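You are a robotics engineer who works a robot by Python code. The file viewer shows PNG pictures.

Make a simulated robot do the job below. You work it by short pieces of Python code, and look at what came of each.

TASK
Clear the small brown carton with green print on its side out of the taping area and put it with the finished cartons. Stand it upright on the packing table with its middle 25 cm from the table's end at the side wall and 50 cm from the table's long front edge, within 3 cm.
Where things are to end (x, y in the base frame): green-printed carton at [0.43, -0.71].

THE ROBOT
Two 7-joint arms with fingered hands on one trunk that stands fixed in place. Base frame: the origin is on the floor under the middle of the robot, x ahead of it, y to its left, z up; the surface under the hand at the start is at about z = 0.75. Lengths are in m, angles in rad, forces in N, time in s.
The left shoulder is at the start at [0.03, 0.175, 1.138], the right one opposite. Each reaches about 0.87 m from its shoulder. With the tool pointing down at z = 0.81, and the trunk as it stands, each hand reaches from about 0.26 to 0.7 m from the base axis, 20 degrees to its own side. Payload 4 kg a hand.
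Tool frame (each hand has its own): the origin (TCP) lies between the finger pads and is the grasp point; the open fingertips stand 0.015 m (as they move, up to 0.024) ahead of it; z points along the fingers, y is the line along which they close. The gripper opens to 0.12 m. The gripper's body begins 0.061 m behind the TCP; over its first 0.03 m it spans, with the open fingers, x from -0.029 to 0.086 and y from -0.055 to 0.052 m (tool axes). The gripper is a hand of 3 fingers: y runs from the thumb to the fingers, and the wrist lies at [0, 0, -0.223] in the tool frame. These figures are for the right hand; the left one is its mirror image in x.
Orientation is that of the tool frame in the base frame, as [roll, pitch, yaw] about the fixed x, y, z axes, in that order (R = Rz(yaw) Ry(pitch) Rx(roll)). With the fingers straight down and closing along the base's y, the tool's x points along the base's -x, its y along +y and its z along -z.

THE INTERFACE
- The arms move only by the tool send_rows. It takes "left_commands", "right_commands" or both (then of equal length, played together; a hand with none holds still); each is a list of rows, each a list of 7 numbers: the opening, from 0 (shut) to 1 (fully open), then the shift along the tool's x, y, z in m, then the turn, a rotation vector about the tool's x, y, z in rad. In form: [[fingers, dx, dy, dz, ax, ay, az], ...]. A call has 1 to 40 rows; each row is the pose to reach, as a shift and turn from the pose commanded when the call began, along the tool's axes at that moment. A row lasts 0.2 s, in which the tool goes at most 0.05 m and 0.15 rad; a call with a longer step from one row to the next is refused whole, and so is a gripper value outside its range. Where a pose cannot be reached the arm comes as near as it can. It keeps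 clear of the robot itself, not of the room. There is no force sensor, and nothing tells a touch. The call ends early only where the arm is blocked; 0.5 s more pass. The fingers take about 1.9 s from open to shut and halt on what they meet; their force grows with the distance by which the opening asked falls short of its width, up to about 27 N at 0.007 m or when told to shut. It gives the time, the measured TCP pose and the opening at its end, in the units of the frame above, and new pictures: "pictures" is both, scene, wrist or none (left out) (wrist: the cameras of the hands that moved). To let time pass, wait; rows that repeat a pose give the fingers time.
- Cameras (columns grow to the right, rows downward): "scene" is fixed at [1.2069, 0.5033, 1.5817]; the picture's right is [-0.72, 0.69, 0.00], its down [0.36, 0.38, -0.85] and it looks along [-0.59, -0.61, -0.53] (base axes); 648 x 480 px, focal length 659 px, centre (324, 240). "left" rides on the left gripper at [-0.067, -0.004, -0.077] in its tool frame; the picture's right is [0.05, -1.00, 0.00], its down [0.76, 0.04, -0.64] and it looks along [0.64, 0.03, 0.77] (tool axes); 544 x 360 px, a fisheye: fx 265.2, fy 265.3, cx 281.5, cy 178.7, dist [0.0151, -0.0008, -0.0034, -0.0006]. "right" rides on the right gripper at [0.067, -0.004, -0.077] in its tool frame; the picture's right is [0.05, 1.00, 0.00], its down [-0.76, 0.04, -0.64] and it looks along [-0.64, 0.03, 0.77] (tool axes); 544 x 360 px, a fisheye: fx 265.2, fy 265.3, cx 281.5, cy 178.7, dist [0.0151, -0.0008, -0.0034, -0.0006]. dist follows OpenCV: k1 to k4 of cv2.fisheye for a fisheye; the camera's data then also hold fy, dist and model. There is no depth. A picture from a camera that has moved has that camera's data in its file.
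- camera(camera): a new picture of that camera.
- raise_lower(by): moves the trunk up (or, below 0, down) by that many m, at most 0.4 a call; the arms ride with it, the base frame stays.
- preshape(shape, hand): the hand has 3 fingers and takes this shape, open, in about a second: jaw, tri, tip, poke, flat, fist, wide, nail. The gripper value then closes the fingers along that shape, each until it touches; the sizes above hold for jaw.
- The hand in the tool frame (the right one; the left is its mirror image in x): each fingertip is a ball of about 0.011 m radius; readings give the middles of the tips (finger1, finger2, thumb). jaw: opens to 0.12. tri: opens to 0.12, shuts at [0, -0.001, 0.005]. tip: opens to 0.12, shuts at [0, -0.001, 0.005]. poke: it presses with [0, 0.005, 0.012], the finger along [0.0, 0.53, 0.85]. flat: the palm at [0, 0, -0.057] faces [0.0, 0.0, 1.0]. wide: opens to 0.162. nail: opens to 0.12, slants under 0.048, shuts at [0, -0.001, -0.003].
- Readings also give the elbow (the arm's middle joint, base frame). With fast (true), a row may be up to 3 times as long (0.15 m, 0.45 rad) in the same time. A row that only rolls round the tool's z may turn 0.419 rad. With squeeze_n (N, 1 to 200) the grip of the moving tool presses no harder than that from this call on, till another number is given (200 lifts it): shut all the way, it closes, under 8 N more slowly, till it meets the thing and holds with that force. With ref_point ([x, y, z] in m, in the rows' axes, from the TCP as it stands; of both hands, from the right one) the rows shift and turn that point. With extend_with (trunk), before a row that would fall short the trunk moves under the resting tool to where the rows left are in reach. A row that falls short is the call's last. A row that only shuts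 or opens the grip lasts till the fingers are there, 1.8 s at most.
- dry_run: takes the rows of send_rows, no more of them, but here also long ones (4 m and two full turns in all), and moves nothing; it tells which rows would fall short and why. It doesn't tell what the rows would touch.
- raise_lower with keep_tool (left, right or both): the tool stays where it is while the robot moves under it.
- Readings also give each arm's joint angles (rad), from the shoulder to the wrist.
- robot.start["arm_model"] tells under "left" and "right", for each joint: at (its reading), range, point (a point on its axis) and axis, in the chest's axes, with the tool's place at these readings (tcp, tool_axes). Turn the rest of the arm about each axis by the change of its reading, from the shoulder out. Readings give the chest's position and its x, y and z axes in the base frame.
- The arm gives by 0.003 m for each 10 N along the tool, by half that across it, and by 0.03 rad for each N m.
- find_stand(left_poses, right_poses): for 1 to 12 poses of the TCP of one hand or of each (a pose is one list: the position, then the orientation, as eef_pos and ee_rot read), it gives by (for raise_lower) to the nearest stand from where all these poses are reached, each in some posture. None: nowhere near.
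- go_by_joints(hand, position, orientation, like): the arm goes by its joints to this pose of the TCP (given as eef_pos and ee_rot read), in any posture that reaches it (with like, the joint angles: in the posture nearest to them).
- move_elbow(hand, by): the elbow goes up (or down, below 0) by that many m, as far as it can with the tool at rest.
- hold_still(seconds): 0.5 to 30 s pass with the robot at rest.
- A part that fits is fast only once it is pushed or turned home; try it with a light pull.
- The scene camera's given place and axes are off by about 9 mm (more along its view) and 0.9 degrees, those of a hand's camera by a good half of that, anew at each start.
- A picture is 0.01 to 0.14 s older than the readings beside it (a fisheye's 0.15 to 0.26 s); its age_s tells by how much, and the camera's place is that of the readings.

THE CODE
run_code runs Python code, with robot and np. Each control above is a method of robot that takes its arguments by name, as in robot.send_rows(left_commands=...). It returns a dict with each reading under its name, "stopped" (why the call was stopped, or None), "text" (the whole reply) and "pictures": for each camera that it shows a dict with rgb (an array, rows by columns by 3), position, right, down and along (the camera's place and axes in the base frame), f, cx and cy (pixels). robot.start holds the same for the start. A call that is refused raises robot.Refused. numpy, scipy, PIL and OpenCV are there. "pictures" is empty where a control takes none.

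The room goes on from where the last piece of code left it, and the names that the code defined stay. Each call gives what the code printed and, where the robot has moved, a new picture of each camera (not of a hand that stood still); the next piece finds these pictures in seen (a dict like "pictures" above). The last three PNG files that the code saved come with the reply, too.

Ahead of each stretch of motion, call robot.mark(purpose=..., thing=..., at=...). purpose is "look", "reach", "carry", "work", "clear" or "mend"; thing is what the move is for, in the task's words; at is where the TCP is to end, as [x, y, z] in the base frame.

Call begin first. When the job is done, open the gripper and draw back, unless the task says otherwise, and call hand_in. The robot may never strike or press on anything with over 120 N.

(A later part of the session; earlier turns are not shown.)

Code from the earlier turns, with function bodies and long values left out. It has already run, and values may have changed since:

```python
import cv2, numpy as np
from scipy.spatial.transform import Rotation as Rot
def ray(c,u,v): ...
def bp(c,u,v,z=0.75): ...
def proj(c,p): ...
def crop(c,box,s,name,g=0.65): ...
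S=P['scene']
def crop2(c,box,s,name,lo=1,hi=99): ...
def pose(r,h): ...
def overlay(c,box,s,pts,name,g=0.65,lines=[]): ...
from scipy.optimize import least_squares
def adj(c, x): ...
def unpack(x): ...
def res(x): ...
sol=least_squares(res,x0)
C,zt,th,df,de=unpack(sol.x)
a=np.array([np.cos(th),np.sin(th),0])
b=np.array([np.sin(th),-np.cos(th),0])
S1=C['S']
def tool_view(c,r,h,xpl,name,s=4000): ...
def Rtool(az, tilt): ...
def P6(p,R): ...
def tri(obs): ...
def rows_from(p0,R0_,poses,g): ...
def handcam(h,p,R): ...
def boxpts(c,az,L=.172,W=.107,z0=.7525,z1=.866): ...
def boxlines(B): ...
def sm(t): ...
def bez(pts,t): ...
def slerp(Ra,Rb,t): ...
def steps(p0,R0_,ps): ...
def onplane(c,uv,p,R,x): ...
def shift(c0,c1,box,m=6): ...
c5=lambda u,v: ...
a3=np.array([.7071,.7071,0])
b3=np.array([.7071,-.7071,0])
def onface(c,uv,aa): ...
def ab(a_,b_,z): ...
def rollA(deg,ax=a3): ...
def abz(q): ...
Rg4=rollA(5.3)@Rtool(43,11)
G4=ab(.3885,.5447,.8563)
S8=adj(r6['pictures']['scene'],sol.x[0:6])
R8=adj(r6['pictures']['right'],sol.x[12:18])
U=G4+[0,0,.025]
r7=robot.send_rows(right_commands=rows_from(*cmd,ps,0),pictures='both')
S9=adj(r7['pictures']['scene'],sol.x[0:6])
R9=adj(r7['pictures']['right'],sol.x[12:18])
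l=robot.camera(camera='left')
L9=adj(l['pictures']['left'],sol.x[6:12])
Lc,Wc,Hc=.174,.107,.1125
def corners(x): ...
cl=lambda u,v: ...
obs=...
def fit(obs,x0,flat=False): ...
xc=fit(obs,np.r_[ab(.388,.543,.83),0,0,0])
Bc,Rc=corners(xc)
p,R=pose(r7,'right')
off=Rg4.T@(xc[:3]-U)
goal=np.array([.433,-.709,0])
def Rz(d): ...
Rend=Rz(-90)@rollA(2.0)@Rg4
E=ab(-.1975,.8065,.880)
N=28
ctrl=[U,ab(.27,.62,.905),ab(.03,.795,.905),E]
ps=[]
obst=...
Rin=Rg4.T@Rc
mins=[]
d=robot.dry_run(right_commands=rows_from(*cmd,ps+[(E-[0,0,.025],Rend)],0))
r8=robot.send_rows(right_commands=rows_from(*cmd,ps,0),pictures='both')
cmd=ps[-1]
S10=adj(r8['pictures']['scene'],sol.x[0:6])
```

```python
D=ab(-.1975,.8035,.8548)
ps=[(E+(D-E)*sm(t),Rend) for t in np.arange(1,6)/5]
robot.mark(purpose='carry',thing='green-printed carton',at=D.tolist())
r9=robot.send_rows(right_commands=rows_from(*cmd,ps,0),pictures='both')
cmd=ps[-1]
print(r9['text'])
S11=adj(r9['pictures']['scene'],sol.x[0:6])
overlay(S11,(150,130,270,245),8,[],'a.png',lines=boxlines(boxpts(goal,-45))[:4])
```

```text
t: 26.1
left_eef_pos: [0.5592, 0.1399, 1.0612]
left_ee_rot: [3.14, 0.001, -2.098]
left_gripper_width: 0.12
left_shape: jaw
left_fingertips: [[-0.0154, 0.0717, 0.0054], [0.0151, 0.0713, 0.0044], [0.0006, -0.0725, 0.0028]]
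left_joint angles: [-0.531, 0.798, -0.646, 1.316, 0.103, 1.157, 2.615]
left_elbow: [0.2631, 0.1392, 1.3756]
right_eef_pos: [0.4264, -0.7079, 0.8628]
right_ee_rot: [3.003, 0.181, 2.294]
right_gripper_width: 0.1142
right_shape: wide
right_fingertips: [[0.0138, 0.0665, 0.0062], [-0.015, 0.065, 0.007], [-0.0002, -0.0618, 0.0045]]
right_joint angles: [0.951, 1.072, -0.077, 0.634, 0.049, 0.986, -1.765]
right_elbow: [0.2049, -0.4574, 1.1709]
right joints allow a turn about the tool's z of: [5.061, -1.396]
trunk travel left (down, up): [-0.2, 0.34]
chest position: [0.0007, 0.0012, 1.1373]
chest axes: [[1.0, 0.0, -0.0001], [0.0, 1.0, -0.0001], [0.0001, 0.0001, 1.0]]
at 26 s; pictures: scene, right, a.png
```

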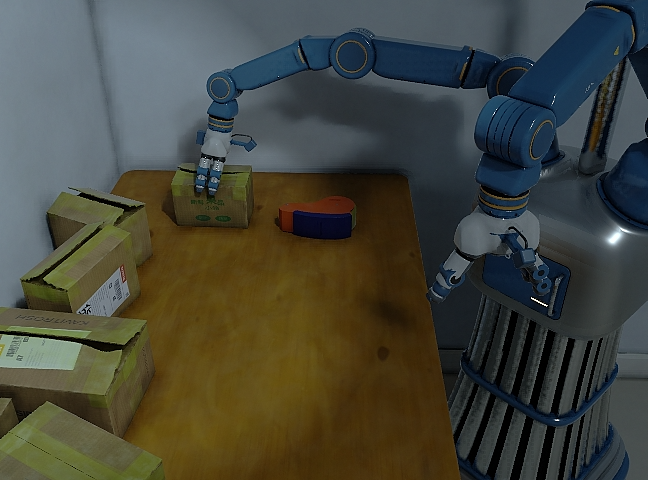

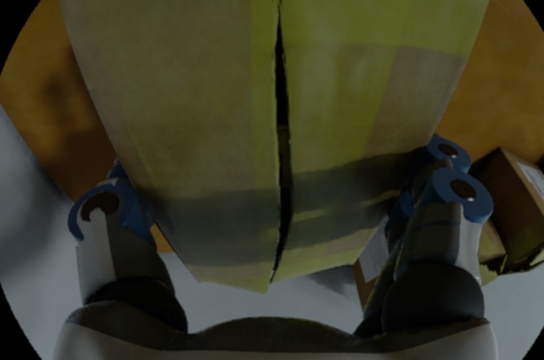

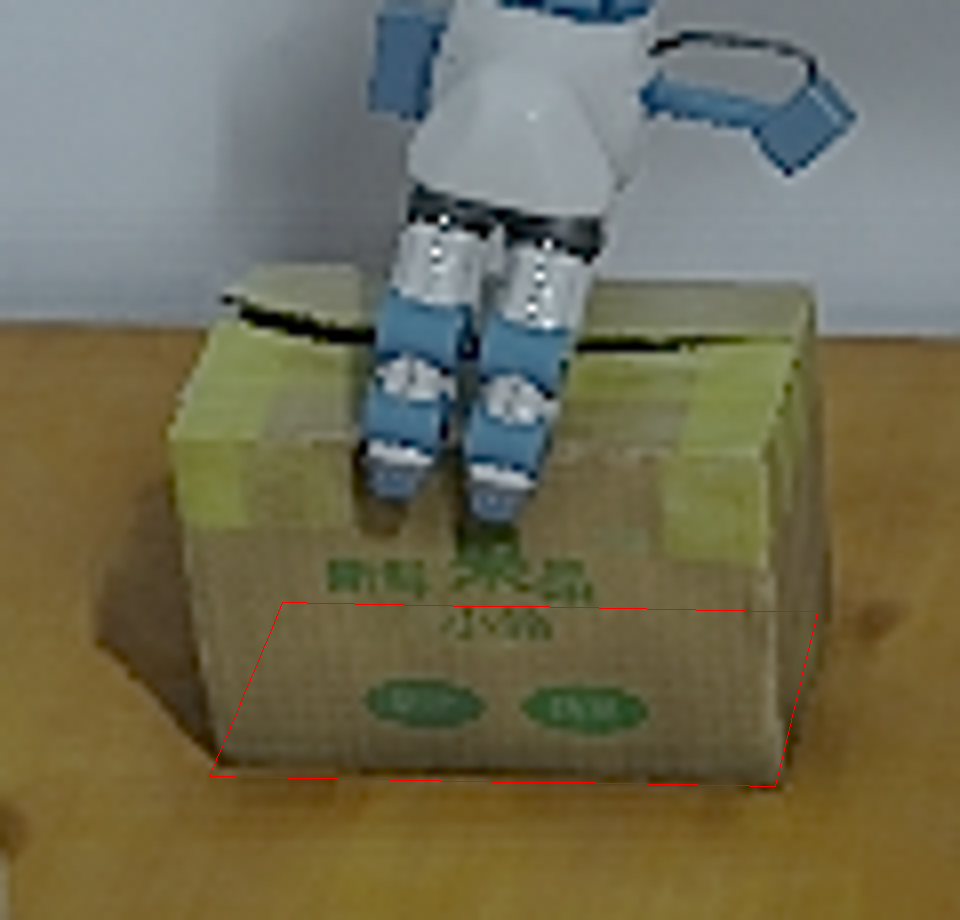

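```python
F=ab(-.19,.71,1.01)
D1=D+[0,0,.007]
ps=[(D+[0,0,.003],Rend),(D+[0,0,.005],Rend),(D1,Rend)]
g=[.78,.86,.93]
for t in np.arange(1,10)/9:
    ps.append((bez([D1,D1+[0,0,.10],F],sm(t)),Rend)); g.append(1.0)
print(steps(*cmd,ps))
d=robot.dry_run(right_commands=rows_from(*cmd,ps,g)); print(d['text']); assert 'every row is in reach' in d['text']
robot.mark(purpose='clear',thing='green-printed carton',at=F.tolist())
r10=robot.send_rows(right_commands=rows_from(*cmd,ps,g),pictures='both')
cmd=ps[-1]
print(r10['text'])
S12=adj(r10['pictures']['scene'],sol.x[0:6]); R12=adj(r10['pictures']['right'],sol.x[12:18])
Bg=boxpts([.43,-.71],-45,L=.174)
overlay(S12,(150,130,270,245),8,[],'a.png',lines=boxlines(Bg))
overlay(R12,(0,0,544,360),2,[],'b.png',g=.5,lines=boxlines(Bg)[4:8])
for n,bx in dict(disp=(278,200,356,238),c1=(50,190,150,250),c2=(25,235,140,305),c3=(10,315,150,420),c4=(10,420,160,470)).items(): print(n,shift(S,S12,bx))
```

```text
(np.float64(0.029111333483305753), 0.0)
every row is in reach
right fingertips at the last pose, as now bent (base frame): [[0.408, -0.581, 1.012], [0.426, -0.603, 1.016], [0.324, -0.678, 0.999]]
t: 29.0
left_eef_pos: [0.5595, 0.1397, 1.0609]
left_ee_rot: [3.14, 0.001, -2.098]
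left_gripper_width: 0.12
left_shape: jaw
left_fingertips: [[-0.0154, 0.0717, 0.0054], [0.0151, 0.0713, 0.0044], [0.0006, -0.0725, 0.0028]]
left_joint angles: [-0.531, 0.798, -0.646, 1.316, 0.103, 1.157, 2.615]
left_elbow: [0.2631, 0.1392, 1.3756]
right_eef_pos: [0.3668, -0.6358, 1.0122]
right_ee_rot: [3.009, 0.184, 2.296]
right_gripper_width: 0.1621
right_shape: wide
right_fingertips: [[0.015, 0.0907, -0.0101], [-0.0155, 0.089, -0.0072], [0.0002, -0.0924, -0.0142]]
right_joint angles: [0.869, 0.457, -0.099, 1.368, -0.002, 0.864, -1.723]
right_elbow: [0.1419, -0.404, 1.3564]
right joints allow a turn about the tool's z of: [5.236, -1.396]
trunk travel left (down, up): [-0.2, 0.34]
chest position: [0.0011, 0.001, 1.1372]
chest axes: [[1.0, 0.0, -0.0004], [0.0, 1.0, 0.0001], [0.0004, -0.0001, 1.0]]
disp (array([0., 0.]), 0.99)
c1 (array([0., 0.]), 1.0)
c2 (array([0., 0.]), 1.0)
c3 (array([0., 0.]), 1.0)
c4 (array([0., 0.]), 1.0)
at 29 s; pictures: scene, right, a.png, b.png
```

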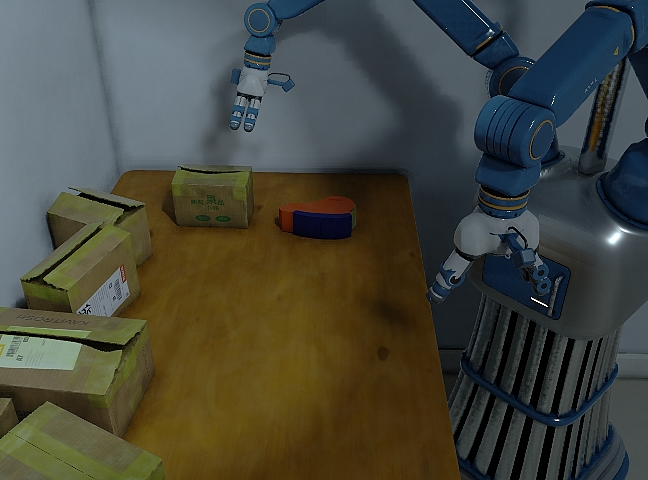

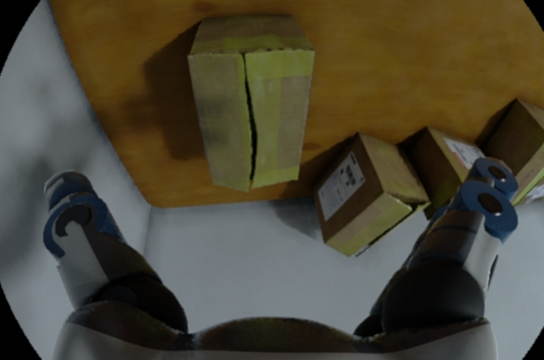

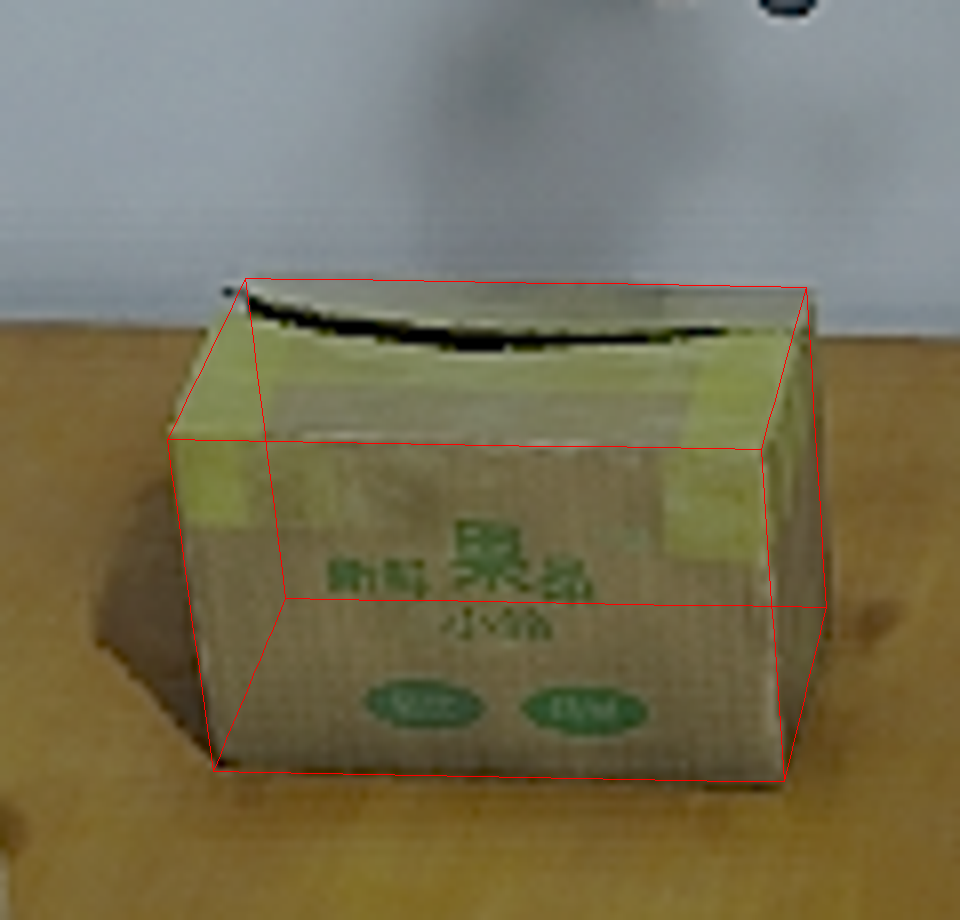

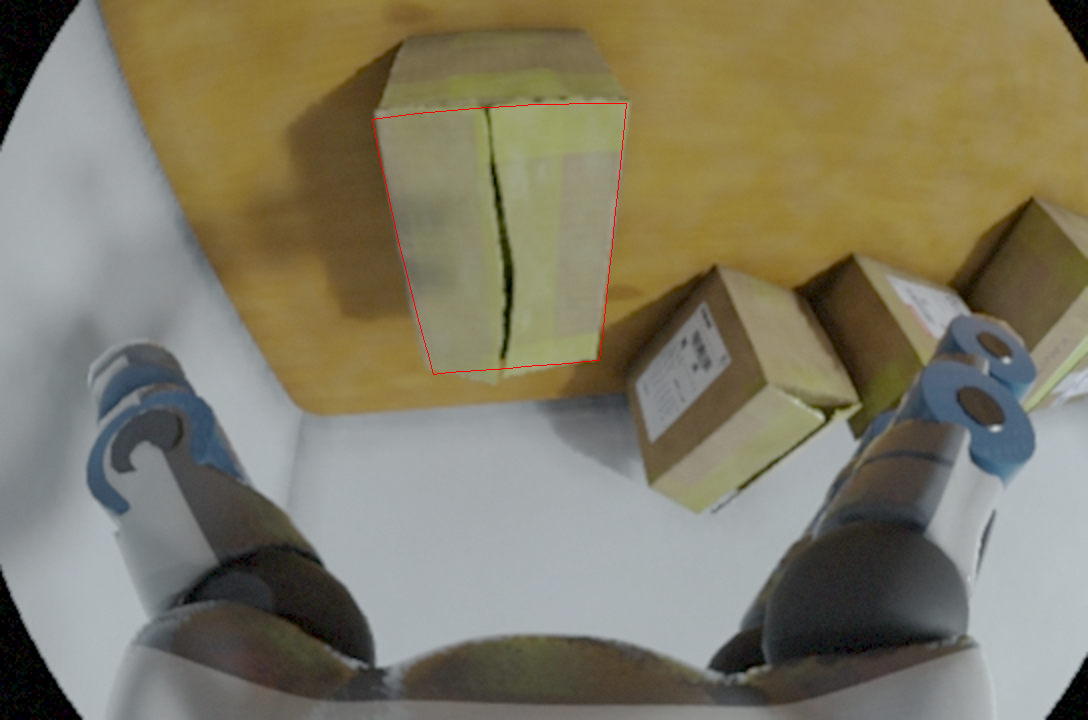

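```python
cs=[bp(R12,u/2,v/2,.866) for u,v in [(376,113),(628,100),(599,360),(432,373)]]
cc=np.mean(cs,0); print('middle',cc)
ends=[bp(R12,u/2,v/2,zt)@a3 for u,v in [(97,0),(185,215),(270,365)]]
print('from end (hand camera)',cc@a3-np.array(ends),'from fit',cc@a-de,'from front edge',cc@b-df)
```

```text
middle [ 0.4292 -0.7086  0.866 ]
from end (hand camera) [0.2534 0.2492 0.2457] from fit 0.24445880130256686 from front edge 0.4947883480505548
at 29 s; pictures: none, as the robot has not moved
```

Request:
hand_in()

```text
Handed in.
```

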